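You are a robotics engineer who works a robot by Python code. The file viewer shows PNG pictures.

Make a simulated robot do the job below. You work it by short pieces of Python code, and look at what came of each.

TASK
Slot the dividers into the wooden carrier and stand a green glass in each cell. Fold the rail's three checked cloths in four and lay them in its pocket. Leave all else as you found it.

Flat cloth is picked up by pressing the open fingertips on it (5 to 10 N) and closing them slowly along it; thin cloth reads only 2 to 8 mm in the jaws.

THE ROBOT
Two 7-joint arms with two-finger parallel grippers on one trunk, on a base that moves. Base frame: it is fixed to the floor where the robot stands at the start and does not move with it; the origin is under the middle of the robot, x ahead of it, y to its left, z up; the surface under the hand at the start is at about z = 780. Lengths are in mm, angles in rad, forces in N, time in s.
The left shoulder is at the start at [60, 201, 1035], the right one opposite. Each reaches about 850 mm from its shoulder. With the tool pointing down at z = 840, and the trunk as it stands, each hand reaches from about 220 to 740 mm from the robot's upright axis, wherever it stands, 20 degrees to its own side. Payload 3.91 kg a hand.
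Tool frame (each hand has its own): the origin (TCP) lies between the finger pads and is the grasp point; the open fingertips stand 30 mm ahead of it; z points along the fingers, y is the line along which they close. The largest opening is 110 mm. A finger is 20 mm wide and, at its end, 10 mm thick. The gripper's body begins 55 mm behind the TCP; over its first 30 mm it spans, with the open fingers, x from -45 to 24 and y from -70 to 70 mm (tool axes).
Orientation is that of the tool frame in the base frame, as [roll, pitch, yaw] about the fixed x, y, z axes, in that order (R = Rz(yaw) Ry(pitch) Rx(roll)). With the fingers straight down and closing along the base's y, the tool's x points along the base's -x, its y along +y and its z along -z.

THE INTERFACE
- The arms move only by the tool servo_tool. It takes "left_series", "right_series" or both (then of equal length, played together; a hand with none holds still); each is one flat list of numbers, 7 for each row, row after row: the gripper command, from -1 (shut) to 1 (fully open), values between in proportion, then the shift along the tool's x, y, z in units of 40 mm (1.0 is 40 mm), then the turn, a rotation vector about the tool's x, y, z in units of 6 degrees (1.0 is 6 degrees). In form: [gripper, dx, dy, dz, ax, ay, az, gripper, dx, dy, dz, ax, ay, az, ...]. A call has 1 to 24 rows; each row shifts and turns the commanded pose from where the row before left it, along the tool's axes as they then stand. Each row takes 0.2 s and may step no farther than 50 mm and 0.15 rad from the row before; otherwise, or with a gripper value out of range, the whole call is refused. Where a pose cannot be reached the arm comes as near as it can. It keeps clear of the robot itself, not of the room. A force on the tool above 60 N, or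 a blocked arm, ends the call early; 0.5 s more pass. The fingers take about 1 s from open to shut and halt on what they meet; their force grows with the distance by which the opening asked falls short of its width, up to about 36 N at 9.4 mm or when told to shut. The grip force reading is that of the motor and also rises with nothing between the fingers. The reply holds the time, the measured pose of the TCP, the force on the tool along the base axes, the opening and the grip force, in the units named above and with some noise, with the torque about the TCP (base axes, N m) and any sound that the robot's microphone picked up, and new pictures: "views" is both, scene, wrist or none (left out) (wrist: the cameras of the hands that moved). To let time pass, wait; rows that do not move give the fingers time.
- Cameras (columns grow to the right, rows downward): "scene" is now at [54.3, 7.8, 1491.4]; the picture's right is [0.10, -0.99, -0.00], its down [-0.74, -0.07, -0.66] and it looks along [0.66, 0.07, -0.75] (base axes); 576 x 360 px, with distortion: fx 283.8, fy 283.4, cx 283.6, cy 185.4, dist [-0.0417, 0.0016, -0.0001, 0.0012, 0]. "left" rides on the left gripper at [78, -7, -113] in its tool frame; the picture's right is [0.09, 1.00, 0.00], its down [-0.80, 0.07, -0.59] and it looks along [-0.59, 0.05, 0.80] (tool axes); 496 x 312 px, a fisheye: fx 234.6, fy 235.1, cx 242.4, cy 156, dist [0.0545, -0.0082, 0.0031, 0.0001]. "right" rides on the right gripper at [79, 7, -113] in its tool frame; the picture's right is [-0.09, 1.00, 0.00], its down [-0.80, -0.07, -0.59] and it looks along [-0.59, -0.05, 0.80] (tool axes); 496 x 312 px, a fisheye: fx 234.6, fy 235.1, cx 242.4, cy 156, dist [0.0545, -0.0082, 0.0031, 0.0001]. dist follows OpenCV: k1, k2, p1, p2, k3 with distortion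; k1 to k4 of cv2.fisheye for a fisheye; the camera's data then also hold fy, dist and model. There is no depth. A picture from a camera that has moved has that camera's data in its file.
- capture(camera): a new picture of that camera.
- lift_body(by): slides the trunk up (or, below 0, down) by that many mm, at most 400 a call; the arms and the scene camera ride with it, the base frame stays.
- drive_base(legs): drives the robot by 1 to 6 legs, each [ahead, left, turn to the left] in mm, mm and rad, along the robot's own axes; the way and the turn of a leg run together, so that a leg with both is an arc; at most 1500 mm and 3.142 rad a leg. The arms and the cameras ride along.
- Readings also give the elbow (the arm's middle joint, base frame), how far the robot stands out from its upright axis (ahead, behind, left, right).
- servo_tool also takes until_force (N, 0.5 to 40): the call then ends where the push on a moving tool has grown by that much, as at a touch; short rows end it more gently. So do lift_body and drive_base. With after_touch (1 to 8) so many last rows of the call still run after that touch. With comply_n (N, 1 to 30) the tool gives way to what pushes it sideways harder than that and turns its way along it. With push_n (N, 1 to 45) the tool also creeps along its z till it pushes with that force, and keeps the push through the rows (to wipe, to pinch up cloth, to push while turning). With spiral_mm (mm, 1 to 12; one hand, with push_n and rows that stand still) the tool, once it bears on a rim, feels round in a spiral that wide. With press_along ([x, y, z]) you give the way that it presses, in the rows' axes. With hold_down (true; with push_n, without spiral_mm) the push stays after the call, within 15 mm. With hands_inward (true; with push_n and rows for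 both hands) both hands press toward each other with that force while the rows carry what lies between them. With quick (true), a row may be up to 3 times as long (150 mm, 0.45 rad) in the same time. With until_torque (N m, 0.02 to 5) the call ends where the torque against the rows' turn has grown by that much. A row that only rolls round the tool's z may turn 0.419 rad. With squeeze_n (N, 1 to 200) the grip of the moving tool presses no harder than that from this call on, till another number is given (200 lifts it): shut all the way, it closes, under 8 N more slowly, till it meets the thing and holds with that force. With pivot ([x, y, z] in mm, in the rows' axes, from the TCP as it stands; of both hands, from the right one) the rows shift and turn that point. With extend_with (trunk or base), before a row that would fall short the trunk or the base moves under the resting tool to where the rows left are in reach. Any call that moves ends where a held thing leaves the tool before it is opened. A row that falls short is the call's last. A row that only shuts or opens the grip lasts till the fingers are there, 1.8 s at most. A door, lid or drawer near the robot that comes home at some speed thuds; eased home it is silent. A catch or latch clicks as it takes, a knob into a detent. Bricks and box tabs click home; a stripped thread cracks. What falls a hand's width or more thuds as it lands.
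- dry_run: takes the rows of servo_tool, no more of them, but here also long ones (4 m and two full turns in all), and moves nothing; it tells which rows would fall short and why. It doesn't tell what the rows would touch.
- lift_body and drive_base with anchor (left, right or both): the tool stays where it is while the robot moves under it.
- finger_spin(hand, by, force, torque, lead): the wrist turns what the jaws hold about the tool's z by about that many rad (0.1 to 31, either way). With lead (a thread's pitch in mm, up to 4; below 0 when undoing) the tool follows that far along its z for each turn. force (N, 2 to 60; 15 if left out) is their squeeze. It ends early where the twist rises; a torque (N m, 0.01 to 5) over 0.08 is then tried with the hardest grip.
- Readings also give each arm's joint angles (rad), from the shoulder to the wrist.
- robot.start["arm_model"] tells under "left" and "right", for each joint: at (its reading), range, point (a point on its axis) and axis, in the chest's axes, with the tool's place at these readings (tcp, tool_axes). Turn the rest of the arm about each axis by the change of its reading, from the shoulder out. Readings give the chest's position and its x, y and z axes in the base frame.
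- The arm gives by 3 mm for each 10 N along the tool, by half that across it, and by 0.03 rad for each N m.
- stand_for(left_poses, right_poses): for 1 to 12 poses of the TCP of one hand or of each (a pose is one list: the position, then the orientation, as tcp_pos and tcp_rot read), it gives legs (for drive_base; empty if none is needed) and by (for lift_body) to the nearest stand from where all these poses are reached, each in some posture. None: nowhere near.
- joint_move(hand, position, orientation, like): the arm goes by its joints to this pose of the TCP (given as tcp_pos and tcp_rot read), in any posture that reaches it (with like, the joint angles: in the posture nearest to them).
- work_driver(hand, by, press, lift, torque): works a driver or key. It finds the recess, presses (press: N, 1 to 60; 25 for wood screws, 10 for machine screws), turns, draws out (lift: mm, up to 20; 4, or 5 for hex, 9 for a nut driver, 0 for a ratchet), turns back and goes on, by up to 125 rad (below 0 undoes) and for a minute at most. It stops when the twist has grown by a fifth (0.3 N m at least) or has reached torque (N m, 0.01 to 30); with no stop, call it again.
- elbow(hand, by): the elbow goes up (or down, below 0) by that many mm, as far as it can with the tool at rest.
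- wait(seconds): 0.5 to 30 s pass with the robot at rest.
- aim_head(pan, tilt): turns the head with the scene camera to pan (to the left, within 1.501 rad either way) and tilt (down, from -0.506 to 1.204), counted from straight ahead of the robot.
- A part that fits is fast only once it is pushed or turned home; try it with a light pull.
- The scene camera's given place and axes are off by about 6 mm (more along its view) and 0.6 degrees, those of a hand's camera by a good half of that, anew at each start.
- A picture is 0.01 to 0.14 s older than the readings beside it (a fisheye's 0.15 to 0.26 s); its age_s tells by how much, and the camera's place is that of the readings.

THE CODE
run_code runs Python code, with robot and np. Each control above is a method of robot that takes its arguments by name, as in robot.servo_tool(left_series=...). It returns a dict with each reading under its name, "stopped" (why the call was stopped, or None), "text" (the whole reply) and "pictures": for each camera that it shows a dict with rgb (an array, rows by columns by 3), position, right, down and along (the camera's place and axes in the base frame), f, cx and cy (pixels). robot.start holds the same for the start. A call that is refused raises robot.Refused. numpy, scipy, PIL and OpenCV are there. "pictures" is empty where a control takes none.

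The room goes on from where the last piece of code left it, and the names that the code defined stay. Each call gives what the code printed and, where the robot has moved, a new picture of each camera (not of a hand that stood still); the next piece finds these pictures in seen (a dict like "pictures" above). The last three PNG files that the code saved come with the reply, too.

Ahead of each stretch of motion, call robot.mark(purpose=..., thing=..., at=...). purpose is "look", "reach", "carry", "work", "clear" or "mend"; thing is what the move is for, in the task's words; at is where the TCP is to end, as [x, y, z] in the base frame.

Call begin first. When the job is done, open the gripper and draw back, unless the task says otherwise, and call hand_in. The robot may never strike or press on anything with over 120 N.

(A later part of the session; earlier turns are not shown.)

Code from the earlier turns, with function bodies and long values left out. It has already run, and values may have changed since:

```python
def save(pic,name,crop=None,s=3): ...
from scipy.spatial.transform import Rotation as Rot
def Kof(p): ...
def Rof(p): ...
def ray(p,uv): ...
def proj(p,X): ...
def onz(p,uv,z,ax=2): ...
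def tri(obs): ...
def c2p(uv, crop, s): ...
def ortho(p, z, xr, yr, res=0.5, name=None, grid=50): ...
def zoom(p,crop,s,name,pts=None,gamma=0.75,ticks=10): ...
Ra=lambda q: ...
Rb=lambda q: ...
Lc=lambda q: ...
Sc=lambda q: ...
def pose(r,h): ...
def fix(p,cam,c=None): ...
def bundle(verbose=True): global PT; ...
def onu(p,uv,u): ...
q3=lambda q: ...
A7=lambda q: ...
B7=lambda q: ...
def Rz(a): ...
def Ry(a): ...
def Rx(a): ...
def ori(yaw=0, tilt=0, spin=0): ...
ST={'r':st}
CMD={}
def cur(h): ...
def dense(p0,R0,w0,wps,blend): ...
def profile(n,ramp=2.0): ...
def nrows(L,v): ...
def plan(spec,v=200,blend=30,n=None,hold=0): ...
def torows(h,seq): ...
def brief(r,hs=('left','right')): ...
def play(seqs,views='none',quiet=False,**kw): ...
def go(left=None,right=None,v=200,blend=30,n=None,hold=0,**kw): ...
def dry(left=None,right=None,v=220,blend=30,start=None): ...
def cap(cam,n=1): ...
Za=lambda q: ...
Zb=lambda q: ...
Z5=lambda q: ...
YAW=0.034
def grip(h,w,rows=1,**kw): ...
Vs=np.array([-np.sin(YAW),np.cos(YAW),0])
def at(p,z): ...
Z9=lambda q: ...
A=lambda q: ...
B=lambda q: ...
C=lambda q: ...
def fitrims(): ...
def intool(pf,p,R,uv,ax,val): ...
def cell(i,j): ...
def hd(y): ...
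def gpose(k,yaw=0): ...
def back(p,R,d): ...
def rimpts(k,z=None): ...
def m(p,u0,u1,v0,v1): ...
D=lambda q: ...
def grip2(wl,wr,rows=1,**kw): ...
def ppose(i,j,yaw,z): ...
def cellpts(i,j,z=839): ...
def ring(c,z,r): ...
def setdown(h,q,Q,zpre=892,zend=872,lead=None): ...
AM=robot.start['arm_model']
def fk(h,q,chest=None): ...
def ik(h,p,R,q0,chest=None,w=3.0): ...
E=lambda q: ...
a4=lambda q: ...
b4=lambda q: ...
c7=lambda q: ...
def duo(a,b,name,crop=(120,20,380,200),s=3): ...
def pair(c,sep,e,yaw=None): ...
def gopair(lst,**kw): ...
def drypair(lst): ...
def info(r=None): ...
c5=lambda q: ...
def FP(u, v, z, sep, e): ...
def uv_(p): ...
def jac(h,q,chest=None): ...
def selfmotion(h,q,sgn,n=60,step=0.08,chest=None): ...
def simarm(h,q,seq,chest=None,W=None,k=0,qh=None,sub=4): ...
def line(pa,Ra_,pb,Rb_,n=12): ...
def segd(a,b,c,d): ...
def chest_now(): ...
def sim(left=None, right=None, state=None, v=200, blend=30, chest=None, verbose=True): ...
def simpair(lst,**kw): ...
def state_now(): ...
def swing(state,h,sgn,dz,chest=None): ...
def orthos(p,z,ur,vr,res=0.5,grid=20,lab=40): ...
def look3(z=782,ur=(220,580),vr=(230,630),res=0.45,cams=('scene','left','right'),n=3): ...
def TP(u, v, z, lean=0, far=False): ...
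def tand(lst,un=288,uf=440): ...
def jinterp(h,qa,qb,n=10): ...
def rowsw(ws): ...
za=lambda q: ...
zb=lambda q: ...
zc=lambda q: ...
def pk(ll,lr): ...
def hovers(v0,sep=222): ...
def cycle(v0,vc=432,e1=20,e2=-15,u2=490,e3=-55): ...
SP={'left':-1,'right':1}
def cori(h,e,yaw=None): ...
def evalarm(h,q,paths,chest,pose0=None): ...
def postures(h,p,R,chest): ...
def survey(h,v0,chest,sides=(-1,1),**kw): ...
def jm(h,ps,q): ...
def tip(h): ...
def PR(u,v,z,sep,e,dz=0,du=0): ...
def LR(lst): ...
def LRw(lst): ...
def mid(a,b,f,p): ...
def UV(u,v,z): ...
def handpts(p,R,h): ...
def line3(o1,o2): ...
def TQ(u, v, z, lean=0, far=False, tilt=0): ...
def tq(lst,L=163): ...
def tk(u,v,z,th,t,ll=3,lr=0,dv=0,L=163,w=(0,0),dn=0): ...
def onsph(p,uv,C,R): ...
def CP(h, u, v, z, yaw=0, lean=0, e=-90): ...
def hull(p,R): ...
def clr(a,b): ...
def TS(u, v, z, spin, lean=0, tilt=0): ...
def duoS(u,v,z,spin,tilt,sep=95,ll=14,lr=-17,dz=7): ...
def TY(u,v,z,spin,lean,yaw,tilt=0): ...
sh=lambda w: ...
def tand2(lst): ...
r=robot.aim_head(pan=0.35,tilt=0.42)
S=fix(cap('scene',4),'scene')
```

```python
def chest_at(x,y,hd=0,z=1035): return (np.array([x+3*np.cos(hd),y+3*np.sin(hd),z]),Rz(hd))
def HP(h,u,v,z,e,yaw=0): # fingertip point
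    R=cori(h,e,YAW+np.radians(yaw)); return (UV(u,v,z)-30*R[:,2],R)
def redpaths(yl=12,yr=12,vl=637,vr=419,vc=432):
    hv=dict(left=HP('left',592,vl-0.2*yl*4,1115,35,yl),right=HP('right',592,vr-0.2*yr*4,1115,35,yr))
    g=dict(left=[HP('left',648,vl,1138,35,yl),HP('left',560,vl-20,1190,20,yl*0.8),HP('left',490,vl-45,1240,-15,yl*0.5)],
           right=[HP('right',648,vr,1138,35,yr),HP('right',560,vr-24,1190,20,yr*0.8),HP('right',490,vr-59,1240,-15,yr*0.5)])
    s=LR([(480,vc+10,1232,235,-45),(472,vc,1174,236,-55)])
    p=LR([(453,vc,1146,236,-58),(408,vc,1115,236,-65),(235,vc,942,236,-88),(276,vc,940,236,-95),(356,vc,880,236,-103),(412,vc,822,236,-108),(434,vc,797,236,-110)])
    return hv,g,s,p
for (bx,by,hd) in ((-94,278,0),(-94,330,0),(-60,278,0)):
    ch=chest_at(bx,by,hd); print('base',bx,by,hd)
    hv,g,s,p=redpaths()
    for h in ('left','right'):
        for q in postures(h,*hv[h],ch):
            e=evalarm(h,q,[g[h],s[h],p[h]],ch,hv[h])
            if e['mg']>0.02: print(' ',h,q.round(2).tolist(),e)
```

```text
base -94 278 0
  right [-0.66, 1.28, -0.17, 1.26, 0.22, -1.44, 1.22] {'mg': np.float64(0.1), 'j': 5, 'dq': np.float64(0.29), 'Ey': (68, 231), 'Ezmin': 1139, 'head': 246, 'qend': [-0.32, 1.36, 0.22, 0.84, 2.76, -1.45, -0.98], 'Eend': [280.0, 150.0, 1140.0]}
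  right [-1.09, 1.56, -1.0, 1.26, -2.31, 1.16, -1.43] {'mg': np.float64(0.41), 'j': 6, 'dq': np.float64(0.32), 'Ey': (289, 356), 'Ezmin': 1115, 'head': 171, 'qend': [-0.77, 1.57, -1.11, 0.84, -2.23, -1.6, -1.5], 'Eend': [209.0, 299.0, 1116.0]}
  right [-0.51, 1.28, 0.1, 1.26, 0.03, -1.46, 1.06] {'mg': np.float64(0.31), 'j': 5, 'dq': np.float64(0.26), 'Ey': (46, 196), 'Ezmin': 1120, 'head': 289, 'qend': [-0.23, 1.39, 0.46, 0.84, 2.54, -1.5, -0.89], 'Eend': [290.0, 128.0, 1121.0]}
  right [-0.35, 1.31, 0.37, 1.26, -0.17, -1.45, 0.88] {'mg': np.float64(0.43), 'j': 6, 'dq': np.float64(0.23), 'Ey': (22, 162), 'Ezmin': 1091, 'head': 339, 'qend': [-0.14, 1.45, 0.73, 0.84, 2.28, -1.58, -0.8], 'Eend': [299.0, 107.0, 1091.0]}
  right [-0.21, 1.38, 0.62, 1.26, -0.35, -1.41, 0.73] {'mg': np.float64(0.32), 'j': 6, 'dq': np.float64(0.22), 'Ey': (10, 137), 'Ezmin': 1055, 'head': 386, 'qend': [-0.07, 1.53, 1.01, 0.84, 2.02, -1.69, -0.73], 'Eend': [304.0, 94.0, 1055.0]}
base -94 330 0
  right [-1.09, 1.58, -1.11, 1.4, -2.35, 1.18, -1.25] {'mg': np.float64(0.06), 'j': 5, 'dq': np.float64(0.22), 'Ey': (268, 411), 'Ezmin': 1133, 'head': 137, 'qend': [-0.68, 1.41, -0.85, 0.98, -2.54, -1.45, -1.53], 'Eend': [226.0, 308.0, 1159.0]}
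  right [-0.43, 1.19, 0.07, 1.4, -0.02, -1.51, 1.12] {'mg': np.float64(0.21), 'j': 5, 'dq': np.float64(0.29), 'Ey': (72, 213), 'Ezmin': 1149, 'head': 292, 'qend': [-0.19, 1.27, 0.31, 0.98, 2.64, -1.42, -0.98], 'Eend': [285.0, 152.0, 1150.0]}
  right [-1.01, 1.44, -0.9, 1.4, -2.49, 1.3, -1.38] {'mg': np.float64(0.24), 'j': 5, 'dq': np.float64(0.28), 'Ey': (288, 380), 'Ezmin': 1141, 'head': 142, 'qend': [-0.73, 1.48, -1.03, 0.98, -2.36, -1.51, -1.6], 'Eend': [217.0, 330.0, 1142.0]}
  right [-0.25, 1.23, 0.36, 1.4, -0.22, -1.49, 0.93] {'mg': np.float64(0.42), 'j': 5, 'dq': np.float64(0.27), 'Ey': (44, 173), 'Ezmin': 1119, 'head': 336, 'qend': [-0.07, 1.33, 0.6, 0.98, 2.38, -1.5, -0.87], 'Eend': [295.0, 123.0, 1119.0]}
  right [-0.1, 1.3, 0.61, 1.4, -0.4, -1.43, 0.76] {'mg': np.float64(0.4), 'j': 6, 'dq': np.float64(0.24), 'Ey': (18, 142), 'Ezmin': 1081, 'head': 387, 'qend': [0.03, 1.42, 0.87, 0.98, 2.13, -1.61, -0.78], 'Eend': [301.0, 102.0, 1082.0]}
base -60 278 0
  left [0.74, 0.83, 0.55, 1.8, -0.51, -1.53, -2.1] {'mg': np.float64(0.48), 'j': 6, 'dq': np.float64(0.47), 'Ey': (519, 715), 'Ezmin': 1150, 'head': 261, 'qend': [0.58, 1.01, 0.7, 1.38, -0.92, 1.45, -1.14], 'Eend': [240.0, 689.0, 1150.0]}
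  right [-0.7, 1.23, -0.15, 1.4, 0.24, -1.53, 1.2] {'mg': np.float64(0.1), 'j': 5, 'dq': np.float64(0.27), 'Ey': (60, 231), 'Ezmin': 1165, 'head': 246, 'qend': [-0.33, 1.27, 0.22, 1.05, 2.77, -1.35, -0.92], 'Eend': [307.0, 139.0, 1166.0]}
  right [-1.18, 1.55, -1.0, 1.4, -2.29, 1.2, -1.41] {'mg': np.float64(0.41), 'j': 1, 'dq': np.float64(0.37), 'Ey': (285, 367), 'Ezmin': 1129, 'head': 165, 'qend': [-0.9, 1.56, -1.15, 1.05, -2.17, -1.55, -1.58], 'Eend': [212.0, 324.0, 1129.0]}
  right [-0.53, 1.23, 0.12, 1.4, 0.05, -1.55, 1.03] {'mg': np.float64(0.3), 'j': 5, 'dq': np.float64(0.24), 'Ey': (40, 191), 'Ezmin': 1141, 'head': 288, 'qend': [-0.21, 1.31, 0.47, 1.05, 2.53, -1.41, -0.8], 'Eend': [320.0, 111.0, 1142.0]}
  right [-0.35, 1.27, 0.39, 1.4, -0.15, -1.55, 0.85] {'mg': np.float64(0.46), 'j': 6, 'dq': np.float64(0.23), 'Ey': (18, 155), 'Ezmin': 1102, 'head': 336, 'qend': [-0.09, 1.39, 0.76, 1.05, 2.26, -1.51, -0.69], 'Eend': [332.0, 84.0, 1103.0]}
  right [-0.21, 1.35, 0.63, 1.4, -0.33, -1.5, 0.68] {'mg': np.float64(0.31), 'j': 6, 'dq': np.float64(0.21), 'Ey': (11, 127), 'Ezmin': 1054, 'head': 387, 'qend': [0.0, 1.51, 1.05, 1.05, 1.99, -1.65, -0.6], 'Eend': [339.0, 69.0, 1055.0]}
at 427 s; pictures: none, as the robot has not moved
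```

```python
def fmt(e): return 'mg %.2f j%d dq %.2f Ey %s Ez %d head %d qend %s'%(e['mg'],e['j'],e['dq'],e['Ey'],e['Ezmin'],e['head'],e['qend'])
for (bx,by,hd) in ((-94,278,0),):
    ch=chest_at(bx,by,hd); print('base',bx,by,hd)
    for sp in (-1,1):
      for yl in (0,12):
        SP['left']=sp
        hv,g,s,p=redpaths(yl=yl)
        h='left'
        for q in postures(h,*hv[h],ch):
            e=evalarm(h,q,[g[h],s[h],p[h]],ch,hv[h])
            print(' sp',sp,'yaw',yl,q.round(2).tolist(),fmt(e))
SP['left']=-1
```

```text
base -94 278 0
 sp -1 yaw 0 [0.02, 0.88, -0.58, 1.62, -0.21, -1.64, -1.29] mg 0.37 j6 dq 0.88 Ey (540, 721) Ez 1112 head 280 qend [0.58, 1.13, 0.83, 1.21, -1.03, 1.58, -1.15]
 sp -1 yaw 0 [-0.35, 1.43, -1.45, 1.62, 0.46, -1.55, -0.59] mg 0.28 j3 dq 0.24 Ey (251, 397) Ez 1067 head 269 qend [-0.41, 1.61, -1.68, 1.21, -1.98, -1.67, 0.83]
 sp -1 yaw 0 [-0.31, 1.25, -1.25, 1.62, -2.86, 1.62, 2.37] mg -1.38 j5 dq 0.37 Ey (313, 427) Ez 837 head 462 qend [0.04, 2.18, -2.63, 1.21, -4.19, 2.06, 3.8]
 sp -1 yaw 0 [0.11, 0.84, -0.44, 1.62, 2.85, 1.62, 1.77] mg 0.01 j5 dq 0.31 Ey (576, 617) Ez 1191 head 330 qend [0.23, 0.97, 0.12, 1.21, 2.66, -1.32, 1.73]
 sp -1 yaw 0 [0.24, 0.8, -0.25, 1.62, -0.39, -1.58, -1.47] mg 0.43 j6 dq 0.33 Ey (582, 649) Ez 1173 head 323 qend [0.35, 1.0, 0.35, 1.21, -0.66, 1.38, -1.32]
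 sp -1 yaw 0 [1.02, 2.06, 2.18, 1.62, -0.86, -0.07, 2.99] mg 0.00 j2 dq 0.38 Ey (651, 804) Ez 799 head 450 qend [0.6, 1.16, 0.89, 1.21, 2.06, -1.61, 2.01]
 sp -1 yaw 0 [0.33, 0.79, -0.11, 1.62, 2.69, 1.55, 1.6] mg 0.03 j5 dq 0.25 Ey (588, 635) Ez 1190 head 329 qend [0.24, 0.98, 0.15, 1.21, 2.64, -1.33, 1.74]
 sp -1 yaw 0 [0.86, 0.91, 0.68, 1.62, 2.34, 1.28, 1.23] mg 0.00 j5 dq 2.39 Ey (563, 741) Ez 1156 head 311 qend [0.11, 0.97, -0.1, 1.21, 2.84, -1.28, 1.62]
 sp -1 yaw 0 [0.51, 0.79, 0.15, 1.62, -0.57, -1.48, -1.66] mg 0.52 j6 dq 0.36 Ey (556, 672) Ez 1207 head 331 qend [0.05, 0.98, -0.22, 1.21, -0.21, 1.27, -1.58]
 sp -1 yaw 0 [0.61, 0.81, 0.28, 1.62, 2.51, 1.44, 1.42] mg 0.00 j5 dq 0.61 Ey (569, 690) Ez 1201 head 327 qend [0.09, 0.98, -0.13, 1.21, 2.86, -1.28, 1.61]
 sp -1 yaw 0 [1.08, 1.13, 1.09, 1.62, 2.16, 1.04, 1.02] mg -0.08 j1 dq 2.54 Ey (576, 798) Ez 975 head 316 qend [-2.33, -1.5, -1.62, 1.3, 1.53, -1.97, 2.13]
 sp -1 yaw 0 [0.76, 0.86, 0.52, 1.62, -0.73, -1.35, -1.83] mg 0.65 j6 dq 1.24 Ey (512, 721) Ez 1177 head 315 qend [-0.1, 1.03, -0.5, 1.21, 0.03, 1.25, -1.73]
 sp -1 yaw 0 [1.16, 1.37, 1.38, 1.62, 2.02, 0.8, 0.85] mg 0.01 j5 dq 2.15 Ey (563, 793) Ez 993 head 311 qend [0.11, 0.97, -0.1, 1.21, 2.83, -1.28, 1.62]
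 sp -1 yaw 12 [-0.06, 0.88, -0.54, 1.67, 0.02, -1.62, -1.49] mg -0.97 j2 dq 1.94 Ey (180, 603) Ez 867 head 199 qend [2.32, -2.15, 1.17, 1.79, 1.58, 1.75, -2.42]
 sp -1 yaw 12 [0.98, 2.06, 2.08, 1.67, -1.03, -0.38, 3.0] mg -0.00 j7 dq 0.39 Ey (638, 801) Ez 801 head 574 qend [0.73, 1.45, 1.43, 1.21, 1.6, -1.94, 2.1]
 sp -1 yaw 12 [-0.31, 1.08, -0.96, 1.67, -2.86, 1.57, 1.95] mg -1.50 j5 dq 0.53 Ey (264, 453) Ez 847 head 412 qend [-0.13, 2.17, -2.27, 1.32, -4.35, 1.88, 3.7]
 sp -1 yaw 12 [0.35, 0.81, 0.05, 1.67, 2.86, 1.57, 1.31] mg -6.66 j1 dq 7.92 Ey (279, 693) Ez 721 head 453 qend [8.91, 3.47, -5.47, 1.42, 2.46, 1.76, -1.85]
 sp -1 yaw 12 [0.66, 0.87, 0.5, 1.67, 2.66, 1.47, 1.07] mg -2.77 j2 dq 4.31 Ey (442, 746) Ez 705 head 496 qend [0.8, -3.49, 2.18, 1.74, 3.12, 2.44, 4.9]
 sp -1 yaw 12 [0.16, 0.82, -0.21, 1.67, -0.16, -1.6, -1.69] mg -0.38 j2 dq 1.11 Ey (199, 597) Ez 1040 head 150 qend [2.53, -1.72, 1.35, 1.5, 1.25, 1.66, -2.43]
 sp -1 yaw 12 [0.92, 1.06, 0.93, 1.67, 2.45, 1.3, 0.81] mg -16.07 j2 dq 18.13 Ey (511, 756) Ez 881 head 397 qend [-3.05, 17.3, 8.9, 1.84, 2.7, -5.93, -16.97]
 sp -1 yaw 12 [0.44, 0.81, 0.18, 1.67, -0.34, -1.55, -1.9] mg -2.88 j2 dq 5.12 Ey (278, 679) Ez 953 head 168 qend [3.74, 4.94, 4.34, 1.05, -4.47, -1.87, 2.04]
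 sp -1 yaw 12 [1.06, 1.31, 1.27, 1.67, 2.28, 1.08, 0.57] mg -4.89 j2 dq 5.88 Ey (450, 781) Ez 1018 head 333 qend [-0.02, 6.95, 5.83, 1.68, 2.93, -0.92, -4.88]
 sp -1 yaw 12 [0.68, 0.88, 0.54, 1.67, -0.5, -1.46, -2.1] mg -0.08 j6 dq 3.01 Ey (341, 708) Ez 1152 head 171 qend [0.45, 1.04, 0.55, 1.21, -0.81, 1.45, -1.24]
 sp -1 yaw 12 [1.1, 1.57, 1.54, 1.67, 2.16, 0.86, 0.37] mg -6.36 j3 dq 7.80 Ey (542, 782) Ez 814 head 442 qend [6.71, 2.03, 8.83, 1.14, 3.44, 2.51, -1.48]
 sp 1 yaw 0 [0.03, 0.87, -0.57, 1.62, -0.22, -1.64, 1.85] mg 0.37 j6 dq 0.86 Ey (542, 719) Ez 1113 head 282 qend [0.58, 1.13, 0.83, 1.21, -1.03, 1.58, 1.99]
 sp 1 yaw 0 [-0.36, 1.54, -1.55, 1.62, -2.59, 1.5, -0.49] mg -0.86 j3 dq 0.58 Ey (337, 550) Ez 827 head 494 qend [0.37, 2.07, -3.42, 1.17, -3.43, 2.52, 1.19]
 sp 1 yaw 0 [-0.31, 1.25, -1.25, 1.62, -2.86, 1.62, -0.78] mg -0.84 j3 dq 0.60 Ey (339, 546) Ez 826 head 462 qend [0.36, 2.08, -3.4, 1.16, -3.46, 2.5, 1.18]
 sp 1 yaw 0 [0.09, 0.84, -0.47, 1.62, 2.86, 1.62, -1.36] mg 0.00 j5 dq 0.32 Ey (574, 618) Ez 1191 head 330 qend [0.23, 0.98, 0.12, 1.21, 2.66, -1.32, -1.41]
 sp 1 yaw 0 [0.77, 0.86, 0.53, 1.62, -0.73, -1.35, 1.3] mg 0.66 j6 dq 1.28 Ey (511, 723) Ez 1175 head 315 qend [-0.1, 1.03, -0.51, 1.21, 0.04, 1.25, 1.41]
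 sp 1 yaw 0 [0.24, 0.8, -0.24, 1.62, -0.39, -1.58, 1.66] mg 0.43 j6 dq 0.32 Ey (582, 647) Ez 1175 head 323 qend [0.35, 1.0, 0.34, 1.21, -0.65, 1.38, 1.82]
 sp 1 yaw 0 [1.02, 2.06, 2.18, 1.62, 2.28, 0.07, 2.99] mg -1.06 j7 dq 0.30 Ey (354, 808) Ez 799 head 206 qend [2.73, -1.34, 1.95, 1.39, 3.84, -1.17, 4.06]
 sp 1 yaw 0 [0.33, 0.79, -0.12, 1.62, 2.69, 1.55, -1.54] mg 0.01 j5 dq 0.25 Ey (587, 633) Ez 1189 head 329 qend [0.25, 0.98, 0.16, 1.21, 2.63, -1.33, -1.4]
 sp 1 yaw 0 [1.02, 1.05, 0.96, 1.62, -0.93, -1.13, 1.09] mg -0.27 j1 dq 1.21 Ey (519, 771) Ez 1108 head 269 qend [0.56, 1.11, 0.77, 1.21, -0.99, 1.55, 1.98]
 sp 1 yaw 0 [0.52, 0.79, 0.16, 1.62, -0.57, -1.48, 1.47] mg 0.53 j6 dq 0.38 Ey (555, 673) Ez 1207 head 331 qend [0.04, 0.98, -0.23, 1.21, -0.2, 1.27, 1.56]
 sp 1 yaw 0 [0.6, 0.81, 0.27, 1.62, 2.52, 1.44, -1.72] mg 0.00 j5 dq 0.59 Ey (569, 689) Ez 1202 head 328 qend [0.09, 0.98, -0.13, 1.21, 2.86, -1.28, -1.54]
 sp 1 yaw 0 [1.14, 1.29, 1.28, 1.62, -1.08, -0.89, 0.91] mg -0.53 j1 dq 1.26 Ey (443, 789) Ez 1023 head 283 qend [2.78, -0.97, 2.47, 1.45, 3.15, -1.1, -1.65]
 sp 1 yaw 0 [0.84, 0.89, 0.64, 1.62, 2.36, 1.3, -1.89] mg 0.01 j5 dq 1.98 Ey (563, 736) Ez 1161 head 311 qend [0.11, 0.97, -0.1, 1.21, 2.84, -1.28, -1.52]
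 sp 1 yaw 12 [0.54, 0.83, 0.33, 1.67, -0.41, -1.52, 1.16] mg 0.11 j5 dq 0.80 Ey (573, 679) Ez 1179 head 313 qend [0.32, 0.99, 0.28, 1.21, 2.54, -1.36, -1.35]
 sp 1 yaw 12 [-0.06, 0.88, -0.53, 1.67, 0.01, -1.62, 1.64] mg 0.00 j5 dq 0.67 Ey (538, 609) Ez 1204 head 318 qend [0.09, 0.98, -0.13, 1.21, 2.86, -1.28, -1.54]
 sp 1 yaw 12 [-0.31, 1.08, -0.96, 1.67, -2.86, 1.57, -1.19] mg -0.81 j3 dq 1.38 Ey (334, 541) Ez 826 head 412 qend [0.34, 2.07, -3.36, 1.14, -3.51, 2.49, 1.15]
 sp 1 yaw 12 [0.98, 2.06, 2.08, 1.67, 2.12, 0.38, 3.0] mg -10.58 j3 dq 14.26 Ey (526, 804) Ez 801 head 322 qend [-12.43, 1.17, -13.14, 1.48, 3.83, -0.61, 3.69]
 sp 1 yaw 12 [0.35, 0.81, 0.05, 1.67, 2.86, 1.57, -1.83] mg -1.62 j7 dq 2.60 Ey (522, 694) Ez 708 head 454 qend [0.35, 2.04, 2.63, 1.17, 3.34, 2.57, -4.61]
 sp 1 yaw 12 [0.82, 0.96, 0.75, 1.67, -0.61, -1.39, 0.92] mg -27.08 j6 dq 29.04 Ey (396, 758) Ez 699 head 170 qend [-26.76, -2.66, 4.45, 2.28, -12.79, 29.09, 4.97]
 sp 1 yaw 12 [0.17, 0.82, -0.19, 1.67, -0.16, -1.6, 1.44] mg 0.00 j5 dq 0.73 Ey (569, 598) Ez 1204 head 335 qend [0.09, 0.98, -0.13, 1.21, 2.86, -1.28, -1.54]
 sp 1 yaw 12 [1.02, 1.21, 1.15, 1.67, -0.81, -1.17, 0.66] mg -0.54 j1 dq 0.60 Ey (446, 773) Ez 1053 head 290 qend [2.79, -0.97, 2.48, 1.43, 3.15, -1.11, -1.66]
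 sp 1 yaw 12 [0.53, 0.83, 0.31, 1.67, 2.74, 1.52, -1.97] mg -0.40 j5 dq 2.43 Ey (336, 804) Ez 1035 head 171 qend [2.42, -1.13, 2.7, 1.55, 3.26, -0.97, -1.18]
 sp 1 yaw 12 [1.09, 1.48, 1.45, 1.67, -0.95, -0.94, 0.44] mg 0.38 j6 dq 0.36 Ey (693, 792) Ez 960 head 458 qend [0.61, 1.17, 0.92, 1.21, 2.04, -1.63, -1.12]
 sp 1 yaw 12 [0.69, 0.89, 0.55, 1.67, -0.51, -1.46, 1.04] mg 0.06 j1 dq 3.35 Ey (336, 710) Ez 1153 head 170 qend [-0.37, 1.33, -1.22, 1.21, 0.72, 1.41, 1.01]
 sp 1 yaw 12 [0.76, 0.93, 0.67, 1.67, 2.58, 1.42, -2.17] mg -0.83 j5 dq 1.69 Ey (307, 803) Ez 1012 head 148 qend [2.75, -1.32, 2.12, 1.3, 3.69, -1.14, -1.99]
at 427 s; pictures: none, as the robot has not moved
```

```python
SP['left']=1; SP['right']=-1
def HS(h,u,v,z,e,sg=0): # fingertip point; fingers point inward by sg deg within the jaw plane
    R0=cori(h,e); s=-1 if h=='left' else 1
    best=None
    for k in (1,-1):
        R=R0@Rot.from_rotvec([0,k*np.radians(sg),0]).as_matrix()
        if (R[:,2]@Vs)*s*np.sign(sg if sg else 1)>=-1e-9: best=R;break
    return (UV(u,v,z)-30*best[:,2],best)
def L2(lst): # (u,vl,vr,z,e,sgl,sgr[,w])
    return dict(left=[HS('left',a[0],a[1],a[3],a[4],a[5])+tuple(a[7:]) for a in lst],right=[HS('right',a[0],a[2],a[3],a[4],a[6])+tuple(a[7:]) for a in lst])
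def hullchk(d,state=None):
    st=state or {h:(None,*pose(ST['r'],h)) for h in('left','right')}
    for h in d: CMD[h]=st[h][1:]
    try: sq=plan(d,200,30)
    finally: CMD.clear()
    c=[clr(a,b) for a,b in zip(sq['left'],sq['right'])]
    H=[np.vstack([uv_(hull(a[0],a[1])),uv_(hull(b[0],b[1]))]) for a,b in zip(sq['left'],sq['right'])]
    print('  hands clr min',min(c),'at',int(np.argmin(c)),'/',len(c),'vmax %d umax %d zmin %d'%(max(x[:,1].max() for x in H),max(x[:,0].max() for x in H),min(x[:,2].min() for x in H)))
ch=chest_at(-60,278)
hv=L2([(592,640,414,1115,35,6,12)])
print('cam L',uv_(hv['left'][0][0]+hv['left'][0][1]@[78,0,-113]),'cam R',uv_(hv['right'][0][0]+hv['right'][0][1]@[78,0,-113]),clr(hv['left'][0],hv['right'][0]))
for h in hv:
    for q in postures(h,*hv[h][0],ch): print(h,q.round(2).tolist(),fk(h,q,ch)[2][3].round(),fk(h,q,ch)[2][5].round())
```

```text
cam L [ 468.8  577.4 1028.8] cam R [ 464.1  460.6 1025.5] 69
left [0.05, 0.83, -0.64, 1.7, -0.36, -1.75, 1.9] [ 251.  570. 1245.] [378. 678. 981.]
left [-0.31, 1.56, -1.62, 1.7, -2.61, 1.67, -0.37] [ 323.  385. 1073.] [378. 678. 981.]
left [-0.29, 1.32, -1.38, 1.7, -2.86, 1.77, -0.62] [ 315.  421. 1146.] [378. 678. 981.]
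left [-0.02, 0.88, -0.76, 1.7, 2.86, 1.77, -1.17] [ 262.  547. 1240.] [378. 678. 981.]
left [0.13, 0.79, -0.52, 1.7, 2.71, 1.72, -1.32] [ 240.  591. 1247.] [378. 678. 981.]
left [0.74, 0.76, 0.34, 1.7, -0.81, -1.45, 1.45] [ 172.  712. 1213.] [378. 678. 981.]
left [0.28, 0.75, -0.31, 1.7, -0.54, -1.66, 1.72] [ 223.  624. 1246.] [378. 678. 981.]
left [1.18, 1.98, 2.07, 1.7, -2.37, -0.03, 1.49] [118. 702. 809.] [378. 678. 981.]
left [1.17, 2.0, 2.1, 1.7, 2.86, -0.02, 2.53] [120. 697. 806.] [378. 678. 981.]
left [0.36, 0.74, -0.19, 1.7, 2.55, 1.63, -1.48] [ 213.  641. 1244.] [378. 678. 981.]
left [1.03, 0.89, 0.77, 1.7, -0.99, -1.24, 1.28] [ 137.  763. 1160.] [378. 678. 981.]
left [0.57, 0.73, 0.1, 1.7, -0.72, -1.54, 1.54] [ 191.  681. 1230.] [378. 678. 981.]
left [1.13, 2.06, 2.18, 1.7, -1.39, 0.08, 0.44] [128. 679. 794.] [378. 678. 981.]
left [0.65, 0.74, 0.21, 1.7, 2.38, 1.5, -1.64] [ 182.  695. 1223.] [378. 678. 981.]
left [1.2, 1.09, 1.11, 1.7, -1.14, -1.0, 1.14] [ 109.  796. 1087.] [378. 678. 981.]
left [0.92, 0.82, 0.6, 1.7, 2.23, 1.33, -1.79] [ 151.  743. 1185.] [378. 678. 981.]
right [-0.72, 1.23, -0.19, 1.41, 0.24, -1.49, 1.12] [ 240.  235. 1215.] [391. 379. 983.]
right [-1.21, 1.58, -1.06, 1.41, -2.3, 1.15, -1.46] [ 122.  375. 1141.] [391. 379. 983.]
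right [-0.83, 1.25, -0.35, 1.41, -2.79, 1.46, -1.92] [ 219.  263. 1216.] [391. 379. 983.]
right [-0.25, 1.31, 0.54, 1.41, 2.86, 1.48, -2.52] [ 317.  124. 1147.] [391. 379. 983.]
right [-0.08, 1.45, 0.85, 1.41, -0.51, -1.39, 0.4] [ 336.   89. 1085.] [391. 379. 983.]
right [-0.55, 1.22, 0.08, 1.41, 0.05, -1.52, 0.94] [ 272.  192. 1203.] [391. 379. 983.]
right [-0.37, 1.25, 0.36, 1.41, -0.14, -1.51, 0.75] [ 301.  149. 1175.] [391. 379. 983.]
right [0.06, 1.7, 1.23, 1.41, -0.79, -1.2, 0.14] [336.  72. 988.] [391. 379. 983.]
right [-0.22, 1.33, 0.6, 1.41, -0.32, -1.47, 0.58] [ 321.  116. 1137.] [391. 379. 983.]
at 427 s; pictures: none, as the robot has not moved
```

```python
def TSw(u,v,z,spin,lean=0,tilt=0,w=None):
    return TS(u,v,z,spin,lean,tilt)+((w,) if w is not None else ())
appr=dict(left=[TSw(350,330,975,45,5,0,40),HS('left',470,520,1010,-60,25)+(60,),HS('left',560,590,1070,-5,20)+(70,),HS('left',592,638,1115,35,6)+(70,)],
          right=[TSw(500,170,975,215,-8,0,40),HS('right',540,270,1010,-60,25)+(60,),HS('right',575,360,1070,-5,22)+(70,),HS('right',592,416,1115,35,12)+(70,)])
st=sim(**appr,chest=ch); hullchk(appr)
g=L2([(648,637,419,1138,35,6,12)]); st2=sim(**g,state=st,chest=ch); hullchk(g,st)
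pull=L2([(570,620,396,1185,22,10,12),(520,580,350,1225,0,16,14)]); st3=sim(**pull,state=st2,chest=ch); hullchk(pull,st2)
```

```text
l q [0.05, 0.83, -0.64, 1.7, 2.78, 1.75, -1.24] minmargin 0.08 j5 E [250.0, 570.0, 1246.0] Ey[282,569] Ezmin 1245 Exmax 249 W [377.0, 678.0, 983.0] dqmax 0.21 err 3
  r q [-0.09, 1.46, 0.87, 1.4, -0.52, -1.38, 0.39] minmargin 0.47 j6 E [336.0, 92.0, 1082.0] Ey[-88,91] Ezmin 1081 Exmax 335 W [391.0, 384.0, 985.0] dqmax 0.22 err 4
  arms apart 150, rows 32
  hands clr min 26 at 3 / 32 vmax 729 umax 612 zmin 915
  l q [0.04, 0.87, -0.62, 1.5, 2.82, 1.57, -1.21] minmargin 0.05 j5 E [259.0, 564.0, 1237.0] Ey[563,565] Ezmin 1237 Exmax 259 W [433.0, 679.0, 1006.0] dqmax 0.08 err 3
  r q [-0.14, 1.47, 0.88, 1.16, -0.52, -1.2, 0.47] minmargin 0.59 j2 E [334.0, 108.0, 1085.0] Ey[100,107] Ezmin 1084 Exmax 334 W [447.0, 388.0, 1008.0] dqmax 0.10 err 4
  arms apart 243, rows 2
  hands clr min 61 at 1 / 2 vmax 714 umax 668 zmin 930
  l q [-0.45, -0.03, -0.79, 1.91, 1.88, 0.59, -0.79] minmargin 0.09 j5 E [-9.0, 600.0, 1351.0] Ey[558,600] Ezmin 1253 Exmax 246 W [272.0, 657.0, 1227.0] dqmax 0.23 err 3
  r q [0.06, 0.96, 1.35, 1.78, 0.59, -1.28, -0.05] minmargin 0.63 j2 E [278.0, -6.0, 1211.0] Ey[-5,97] Ezmin 1094 Exmax 333 W [282.0, 306.0, 1227.0] dqmax 0.20 err 4
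  arms apart 245, rows 8
  hands clr min 64 at 0 / 8 vmax 715 umax 655 zmin 953
at 427 s; pictures: none, as the robot has not moved
```

```python
def shift(st,dx): return {h:(v[0],v[1]+[dx,0,0],v[2]) for h,v in st.items()}
SL,SR=9,11
appr=dict(left=[TSw(335,330,975,45,5,0,40),HS('left',470,520,1010,-60,25)+(60,),HS('left',560,590,1070,-5,20)+(70,),HS('left',592,632,1115,35,SL)+(70,)],
          right=[TSw(505,150,975,205,-8,0,40),HS('right',540,260,1010,-60,25)+(60,),HS('right',575,350,1070,-5,22)+(70,),HS('right',592,412,1115,35,SR)+(70,)])
st=sim(**appr,chest=ch); hullchk(appr)
g=L2([(648,637,419,1138,35,SL,SR)]); st2=sim(**g,state=st,chest=ch); hullchk(g,st)
pull=L2([(575,620,396,1185,22,12,12),(524,585,355,1235,-5,16,13)]); st3=sim(**pull,state=st2,chest=ch); hullchk(pull,st2)
ch2=chest_at(-94,278); st3=shift(st3,-34)
s_=L2([(480,560,326,1228,-42,16,12),(472,550,314,1174,-55,SL+3,SR)]); st4=sim(**s_,state=st3,chest=ch2); hullchk(s_,st3)
p1=L2([(453,550,314,1146,-58,SL+1,SR),(408,550,314,1115,-65,SL,SR),(235,550,314,942,-88,SL,SR)]); st5=sim(**p1,state=st4,chest=ch2); hullchk(p1,st4)
p2=L2([(276,550,314,940,-95,SL,SR),(356,550,314,880,-103,SL,SR),(412,550,314,822,-108,SL,SR),(434,550,314,797,-110,SL,SR)]); st6=sim(**p2,state=st5,chest=ch2); hullchk(p2,st5)
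rel=L2([(480,550,314,797,-110,SL,SR),(490,550,314,850,-105,SL,SR)]); st7=sim(**rel,state=st6,chest=ch2); hullchk(rel,st6)
UN,UF=298,463
tp=dict(left=[TS(390,520,870,50,6),TP(UN,432,850,2)],right=[TS(500,350,870,230,-6),TP(UF,432,850,-1,True)]); st8=sim(**tp,state=st7,chest=ch2); hullchk(tp,st7)
```

```text
l q [0.06, 0.83, -0.65, 1.69, 2.72, 1.76, -1.24] minmargin 0.14 j5 E [250.0, 572.0, 1245.0] Ey[283,572] Ezmin 1244 Exmax 249 W [378.0, 684.0, 984.0] dqmax 0.21 err 3
  r q [-0.08, 1.47, 0.89, 1.4, -0.53, -1.39, 0.37] minmargin 0.48 j6 E [336.0, 90.0, 1078.0] Ey[-88,90] Ezmin 1077 Exmax 336 W [390.0, 384.0, 985.0] dqmax 0.23 err 4
  arms apart 152, rows 31
  hands clr min 40 at 3 / 31 vmax 730 umax 611 zmin 917
  l q [0.06, 0.87, -0.63, 1.47, 2.76, 1.58, -1.19] minmargin 0.11 j5 E [259.0, 569.0, 1234.0] Ey[569,570] Ezmin 1234 Exmax 259 W [434.0, 691.0, 1007.0] dqmax 0.09 err 3
  r q [-0.14, 1.48, 0.9, 1.15, -0.52, -1.21, 0.46] minmargin 0.58 j2 E [335.0, 110.0, 1081.0] Ey[101,110] Ezmin 1080 Exmax 335 W [446.0, 392.0, 1008.0] dqmax 0.10 err 4
  arms apart 246, rows 2
  hands clr min 66 at 1 / 2 vmax 728 umax 667 zmin 931
  l q [-0.47, -0.06, -0.77, 1.83, 1.59, 0.49, -0.48] minmargin 0.14 j5 E [-16.0, 603.0, 1349.0] Ey[561,603] Ezmin 1249 Exmax 247 W [276.0, 662.0, 1256.0] dqmax 0.22 err 3
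  r q [0.02, 0.97, 1.4, 1.69, 0.71, -1.31, -0.15] minmargin 0.62 j2 E [279.0, 6.0, 1214.0] Ey[6,99] Ezmin 1090 Exmax 334 W [285.0, 315.0, 1257.0] dqmax 0.19 err 4
  arms apart 248, rows 9
  hands clr min 68 at 0 / 9 vmax 727 umax 656 zmin 954
  l q [-0.41, 0.14, -0.52, 1.39, 0.02, 1.02, 1.34] minmargin 0.84 j4 E [9.0, 577.0, 1356.0] Ey[577,605] Ezmin 1348 Exmax 9 W [319.0, 612.0, 1364.0] dqmax 0.42 err 3
  r q [-0.04, 1.01, 1.57, 1.22, 1.51, -1.66, -0.54] minmargin 0.35 j6 E [252.0, 25.0, 1210.0] Ey[5,25] Ezmin 1209 Exmax 252 W [330.0, 283.0, 1365.0] dqmax 0.13 err 4
  arms apart 269, rows 10
  hands clr min 91 at 9 / 10 vmax 707 umax 503 zmin 1153
  l q [-0.38, -0.06, -0.61, 2.18, -0.27, 0.94, 1.52] minmargin 0.47 j4 E [-53.0, 603.0, 1349.0] Ey[579,604] Ezmin 1348 Exmax 3 W [206.0, 597.0, 1176.0] dqmax 0.10 err 3
  r q [0.2, 1.28, 1.58, 2.0, 1.85, -1.61, 0.17] minmargin 0.28 j6 E [284.0, -17.0, 1106.0] Ey[-17,19] Ezmin 1105 Exmax 284 W [218.0, 280.0, 1175.0] dqmax 0.11 err 4
  arms apart 264, rows 10
  hands clr min 84 at 2 / 10 vmax 650 umax 490 zmin 938
  l q [-0.02, 1.02, -0.49, 1.18, 0.16, 1.3, 1.31] minmargin 0.54 j4 E [254.0, 536.0, 1205.0] Ey[535,593] Ezmin 1205 Exmax 254 W [493.0, 606.0, 1017.0] dqmax 0.18 err 3
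  r q [0.11, 1.64, 1.35, 0.96, 1.8, -1.7, -0.67] minmargin 0.31 j6 E [303.0, 51.0, 1001.0] Ey[-18,51] Ezmin 1000 Exmax 302 W [503.0, 289.0, 1016.0] dqmax 0.16 err 4
  arms apart 264, rows 9
  hands clr min 84 at 0 / 9 vmax 641 umax 573 zmin 784
  l q [-0.02, 1.02, -0.48, 0.95, 0.17, 1.44, 1.34] minmargin 0.57 j6 E [255.0, 535.0, 1205.0] Ey[535,535] Ezmin 1175 Exmax 269 W [529.0, 608.0, 1076.0] dqmax 0.16 err 3
  r q [-0.04, 1.57, 1.37, 0.68, 1.78, -1.75, -0.82] minmargin 0.26 j6 E [305.0, 88.0, 1042.0] Ey[61,92] Ezmin 1003 Exmax 305 W [540.0, 291.0, 1075.0] dqmax 0.19 err 4
  arms apart 264, rows 5
  hands clr min 84 at 0 / 5 vmax 641 umax 614 zmin 784
  l q [-0.34, 0.48, -0.25, 2.11, -0.35, 0.63, 0.44] minmargin 0.54 j4 E [113.0, 534.0, 1335.0] Ey[533,550] Ezmin 1214 Exmax 248 W [282.0, 453.0, 1086.0] dqmax 0.13 err 3
  r q [-0.32, 1.59, 1.23, 0.72, 1.65, -1.62, 1.0] minmargin 0.27 j6 E [288.0, 179.0, 1068.0] Ey[83,179] Ezmin 1042 Exmax 305 W [448.0, 446.0, 1087.0] dqmax 0.14 err 4
  arms apart 145, rows 16
  hands clr min 9 at 10 / 16 vmax 637 umax 603 zmin 841
at 427 s; pictures: none, as the robot has not moved
```

```python
r=dry(**appr)
def playc(seqs,edges,ymax=665,**kw):
    for a,b in zip(edges[:-1],edges[1:]):
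        r=play({h:s[a:b] for h,s in seqs.items()},quiet=True,**kw)
        print(b,'J',r['left_joint angles'],r['right_joint angles'],'E',r['left_elbow'],r['right_elbow'],r['stopped'])
        if r['stopped'] or r['left_elbow'][1]>ymax: break
    brief(r,list(seqs)); return r
```

```text
every row is in reach
at 427 s; pictures: scene
```

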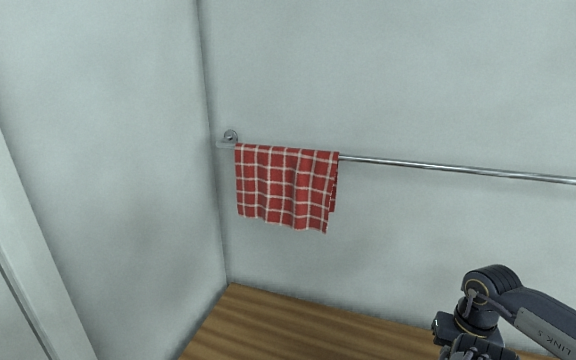

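```python
robot.mark(purpose='reach',thing='red checked cloth (hem corners)',at=appr['left'][-1][0].round().tolist())
sq=plan(appr,200,30); n=len(sq['left']); print(n)
r=playc(sq,[0,20,n]); info()
```

```text
31
20 J [-0.442, 0.344, -1.035, 1.922, 1.599, 0.808, -0.363] [0.302, 0.962, 1.173, 1.765, 1.077, -0.787, -0.14] E [105.0, 543.1, 1349.0] [264.0, -68.0, 1187.0] None
31 J [0.157, 0.771, -0.497, 1.71, 2.635, 1.724, -1.332] [-0.07, 1.468, 0.894, 1.408, -0.539, -1.391, 0.375] E [235.0, 596.0, 1250.0] [335.0, 85.0, 1076.0] None
left pos [ 544.4  655.5 1098.3] rot [-0.969, 0.089, -1.667] F [0.9, 0.0, -0.2] T [-0.01, -0.1, 0.0] w 69.4 gf 0.1
right pos [ 555.3  424.7 1098.8] rot [0.965, 0.11, 1.765] F [-0.2, -0.4, 0.9] T [-0.14, 0.08, 0.01] w 70.3 gf 0.0
t 435.7 stopped None ["left joints allow a turn about the tool's z of: [1.745, -4.712]", "right joints allow a turn about the tool's z of: [3.142, -4.712]", 'stops so far: 1']
J [0.157, 0.771, -0.497, 1.71, 2.635, 1.724, -1.332] [-0.07, 1.468, 0.894, 1.408, -0.539, -1.391, 0.375] E [235.0, 596.0, 1250.0] [335.0, 85.0, 1076.0] base [-60.3, 278.2, -0.008] out [660.0, 290.0, 460.0, 290.0] chest [-56.7, 279.7, 1034.7]
at 436 s; pictures: scene, right, left
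```

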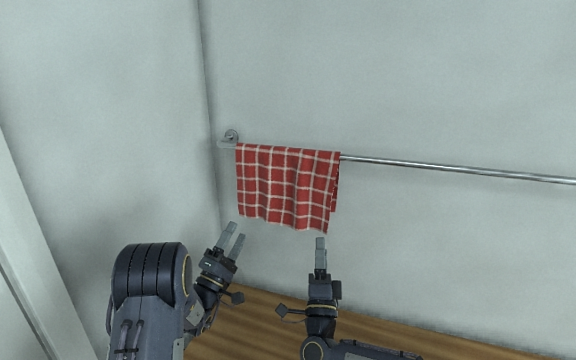

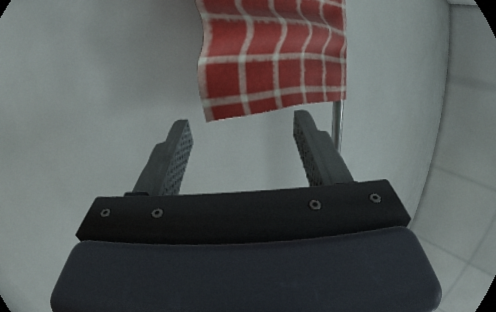

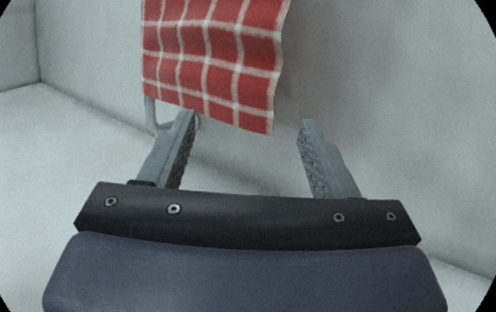

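```python
S=fix(cap('scene',4),'scene'); Lc=fix(cap('left',3),'left'); Rc=fix(cap('right',3),'right')
zoom(S,(215,180,345,260),8,'a.png'); zoom(Lc,(190,0,330,150),6,'b.png'); zoom(Rc,(170,0,310,150),6,'c.png')
for h in ('left','right'):
    p,R=pose(ST['r'],h); print(h,proj(S,p+R@[0,40,30]),proj(S,p+R@[0,-40,30]))
```

```text
left [243.  234.4] [233.5 222.3]
right [319.8 237.1] [322.1 248.6]
at 436 s; pictures: a.png, b.png, c.png
```

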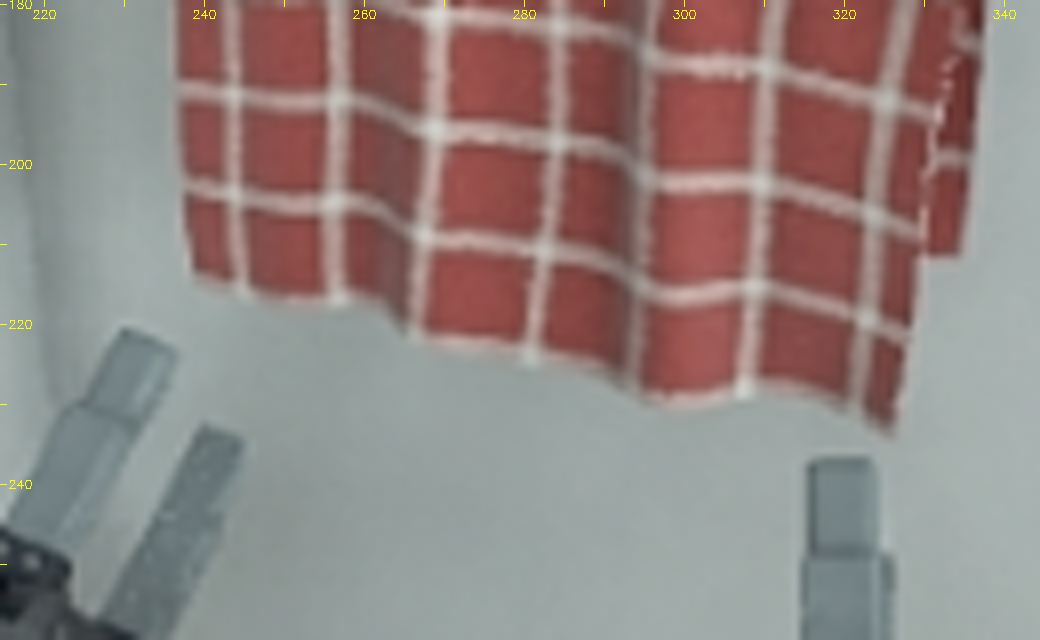

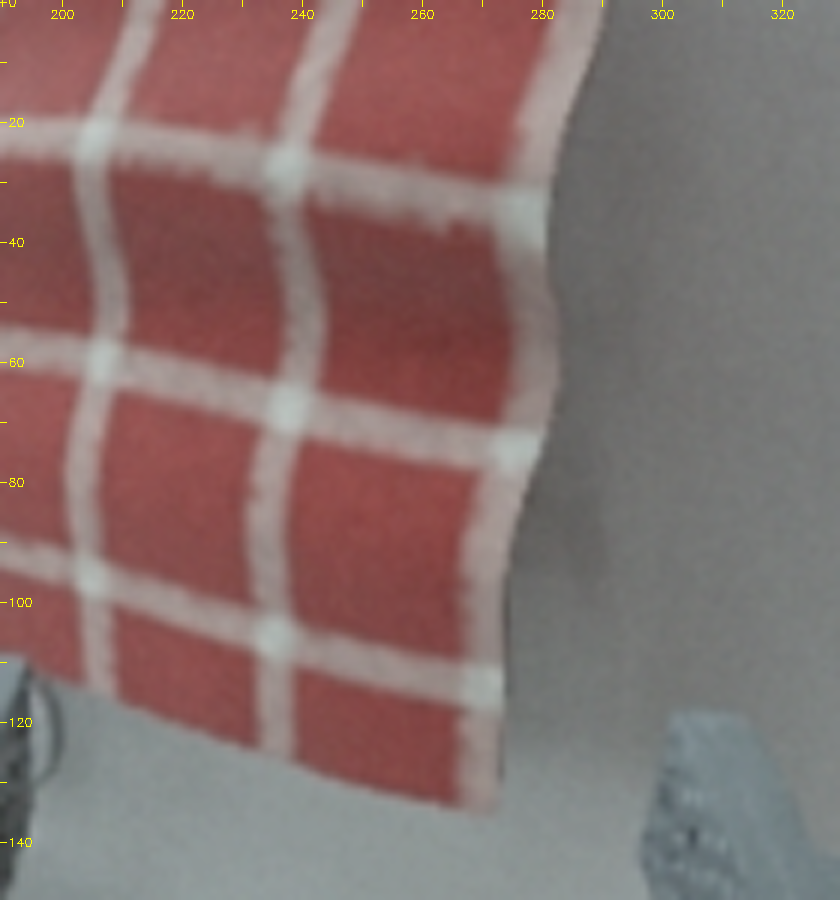

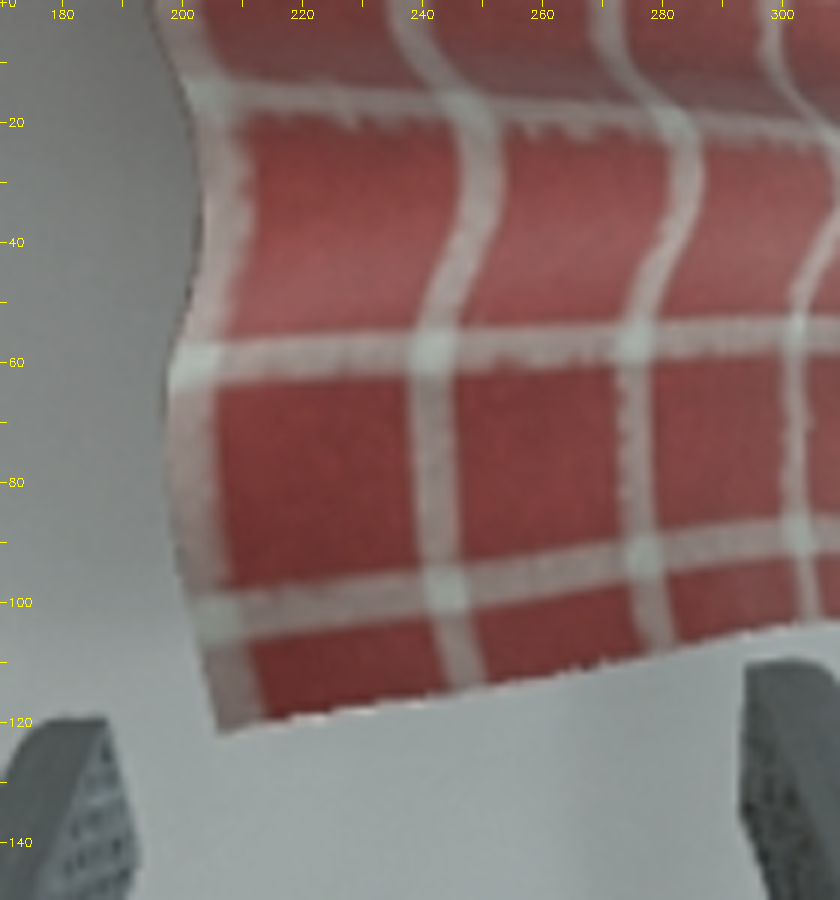

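```python
pts={'Lhem':[(S,(244.5,216.7)),(Lc,(273.3,114.5))],'Lx1':[(S,(243.7,203.8)),(Lc,(235.3,106.3))],'Lcorner':[(S,(238.7,214.5)),(Lc,(272.5,135))],
'L2x1':[(S,(256.3,204.8)),(Lc,(237.5,67.7))],
'Rhem':[(S,(321.6,231.5)),(Rc,(201.7,103.5))],'Rx1':[(S,(322.6,219.3)),(Rc,(243.8,98))],'Rcorner':[(S,(326,234.2)),(Rc,(205.7,122))],'R2x1':[(S,(308.6,215.3)),(Rc,(241.3,58))]}
X={}
for k,o in pts.items():
    X[k],e=tri(o); print(k,uv_(X[k]).round(1),e)
for h in ('left','right'): print(h,uv_(tip(h)))
```

```text
Lhem [ 642.3  637.7 1121.7] [0.22, 0.7]
Lx1 [ 642.3  638.7 1162.5] [0.19, 0.54]
Lcorner [ 647.8  658.7 1122.1] [0.11, 0.33]
L2x1 [ 644.1  601.8 1164.6] [0.2, 0.58]
Rhem [ 649.6  421.1 1112.2] [0.08, 0.25]
Rx1 [ 643.8  419.1 1152.8] [0.08, 0.21]
Rcorner [ 642.3  407.  1110.7] [0.35, 1.04]
R2x1 [ 646.9  456.3 1156.2] [0.14, 0.38]
left [ 590.7  631.9 1115.2]
right [ 593.5  411.4 1115.8]
at 436 s; pictures: none, as the robot has not moved
```

```python
g=dict(left=[HS('left',645,636.5,1146.5,35,SL)],right=[HS('right',650,422,1137,35,SR)])
robot.mark(purpose='reach',thing='red checked cloth (hem corners)',at=g['left'][0][0].round().tolist())
r=go(**g,v=140); info()
if not r['stopped']:
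    r=grip2(0,0)
S=fix(cap('scene',3),'scene'); zoom(S,(205,130,355,280),6,'a.png')
```

```text
left pos [ 599.   661.4 1129.3] rot [-0.967, 0.089, -1.662] F [0.7, 0.1, 0.0] T [-0.01, -0.07, -0.01] w 69.4 gf 0.2
right pos [ 610.8  437.5 1120. ] rot [0.974, 0.112, 1.764] F [0.0, -0.4, 1.1] T [-0.15, 0.09, 0.01] w 70.3 gf 0.1
t 436.9 stopped None ["left joints allow a turn about the tool's z of: [1.92, -4.712]", "right joints allow a turn about the tool's z of: [2.967, -4.712]", 'stops so far: 1']
J [0.18, 0.782, -0.405, 1.504, 2.635, 1.522, -1.309] [-0.138, 1.48, 0.901, 1.154, -0.527, -1.21, 0.452] E [237.0, 601.0, 1246.0] [333.0, 108.0, 1080.0] base [-60.3, 278.2, -0.008] out [720.0, 290.0, 460.0, 290.0] chest [-56.5, 279.8, 1034.7]
left pos [ 599.   661.6 1129.3] rot [-0.965, 0.087, -1.66] F [0.7, -0.1, -0.1] T [-0.02, -0.08, 0.0] w 2.0 gf 36.1
right pos [ 610.7  437.  1119.6] rot [0.976, 0.113, 1.759] F [0.0, -0.2, 1.0] T [-0.13, 0.08, 0.01] w 8.4 gf 35.3
t 438.3 stopped None ["left joints allow a turn about the tool's z of: [1.92, -4.712]", "right joints allow a turn about the tool's z of: [2.967, -4.712]", 'stops so far: 1']
at 439 s; pictures: scene, right, left, a.png
```

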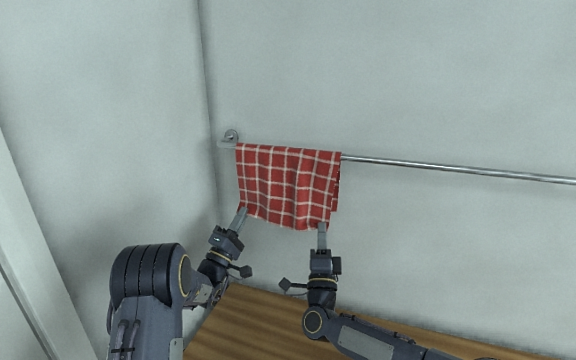

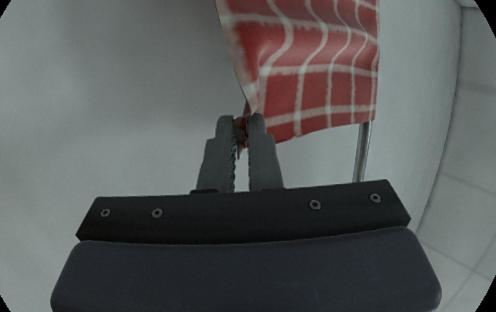

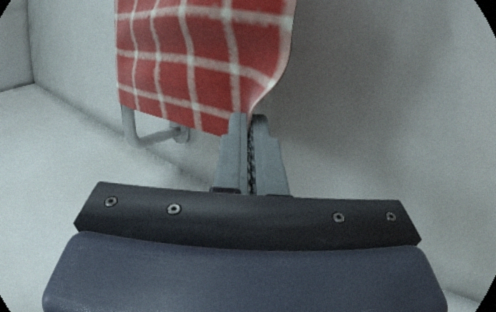

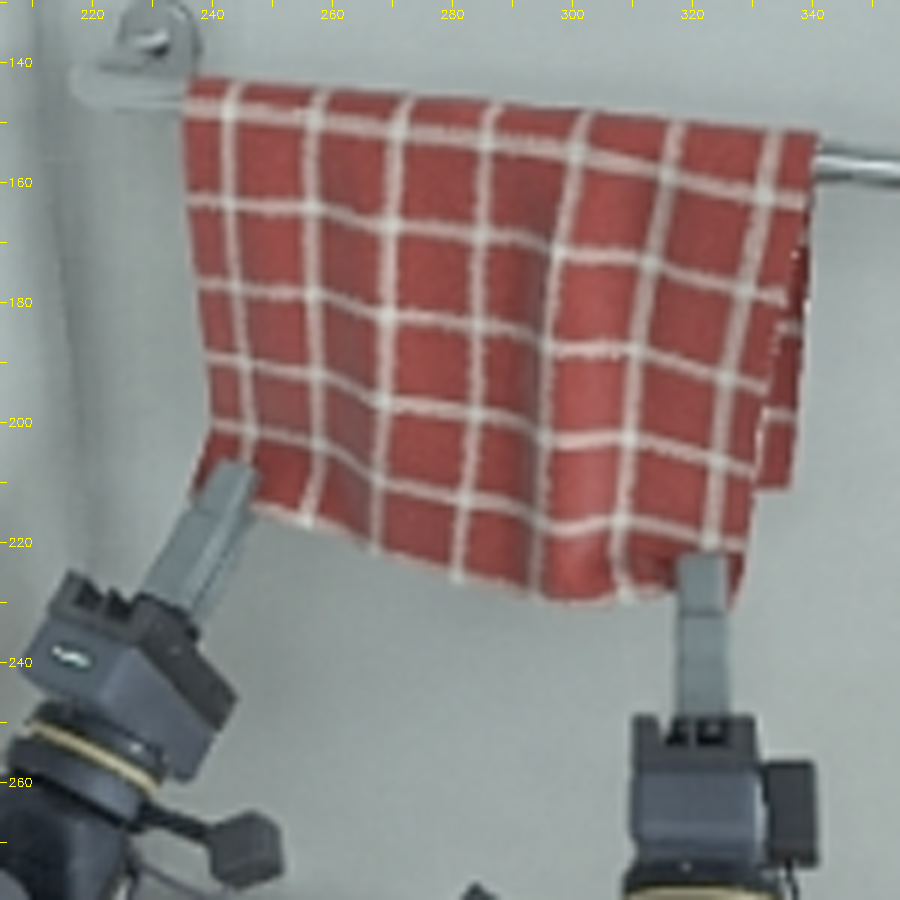

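```python
r=robot.wait(seconds=0.5); ST['r']=r; brief(r)
Lc=fix(cap('left',3),'left'); Rc=fix(cap('right',4),'right')
zoom(Lc,(190,70,310,200),7,'b.png'); zoom(Rc,(190,70,310,200),7,'c.png',gamma=0.6)
```

```text
left pos [ 599.   661.6 1129.4] rot [-0.963, 0.087, -1.66] F [0.6, 0.0, -0.1] T [-0.01, -0.06, -0.01] w 2.0 gf 35.9
right pos [ 610.6  437.  1119.6] rot [0.974, 0.113, 1.759] F [0.1, -0.1, 1.2] T [-0.13, 0.09, 0.0] w 8.4 gf 35.7
t 439.2 stopped None ['stops so far: 1']
at 439 s; pictures: scene, b.png, c.png
```

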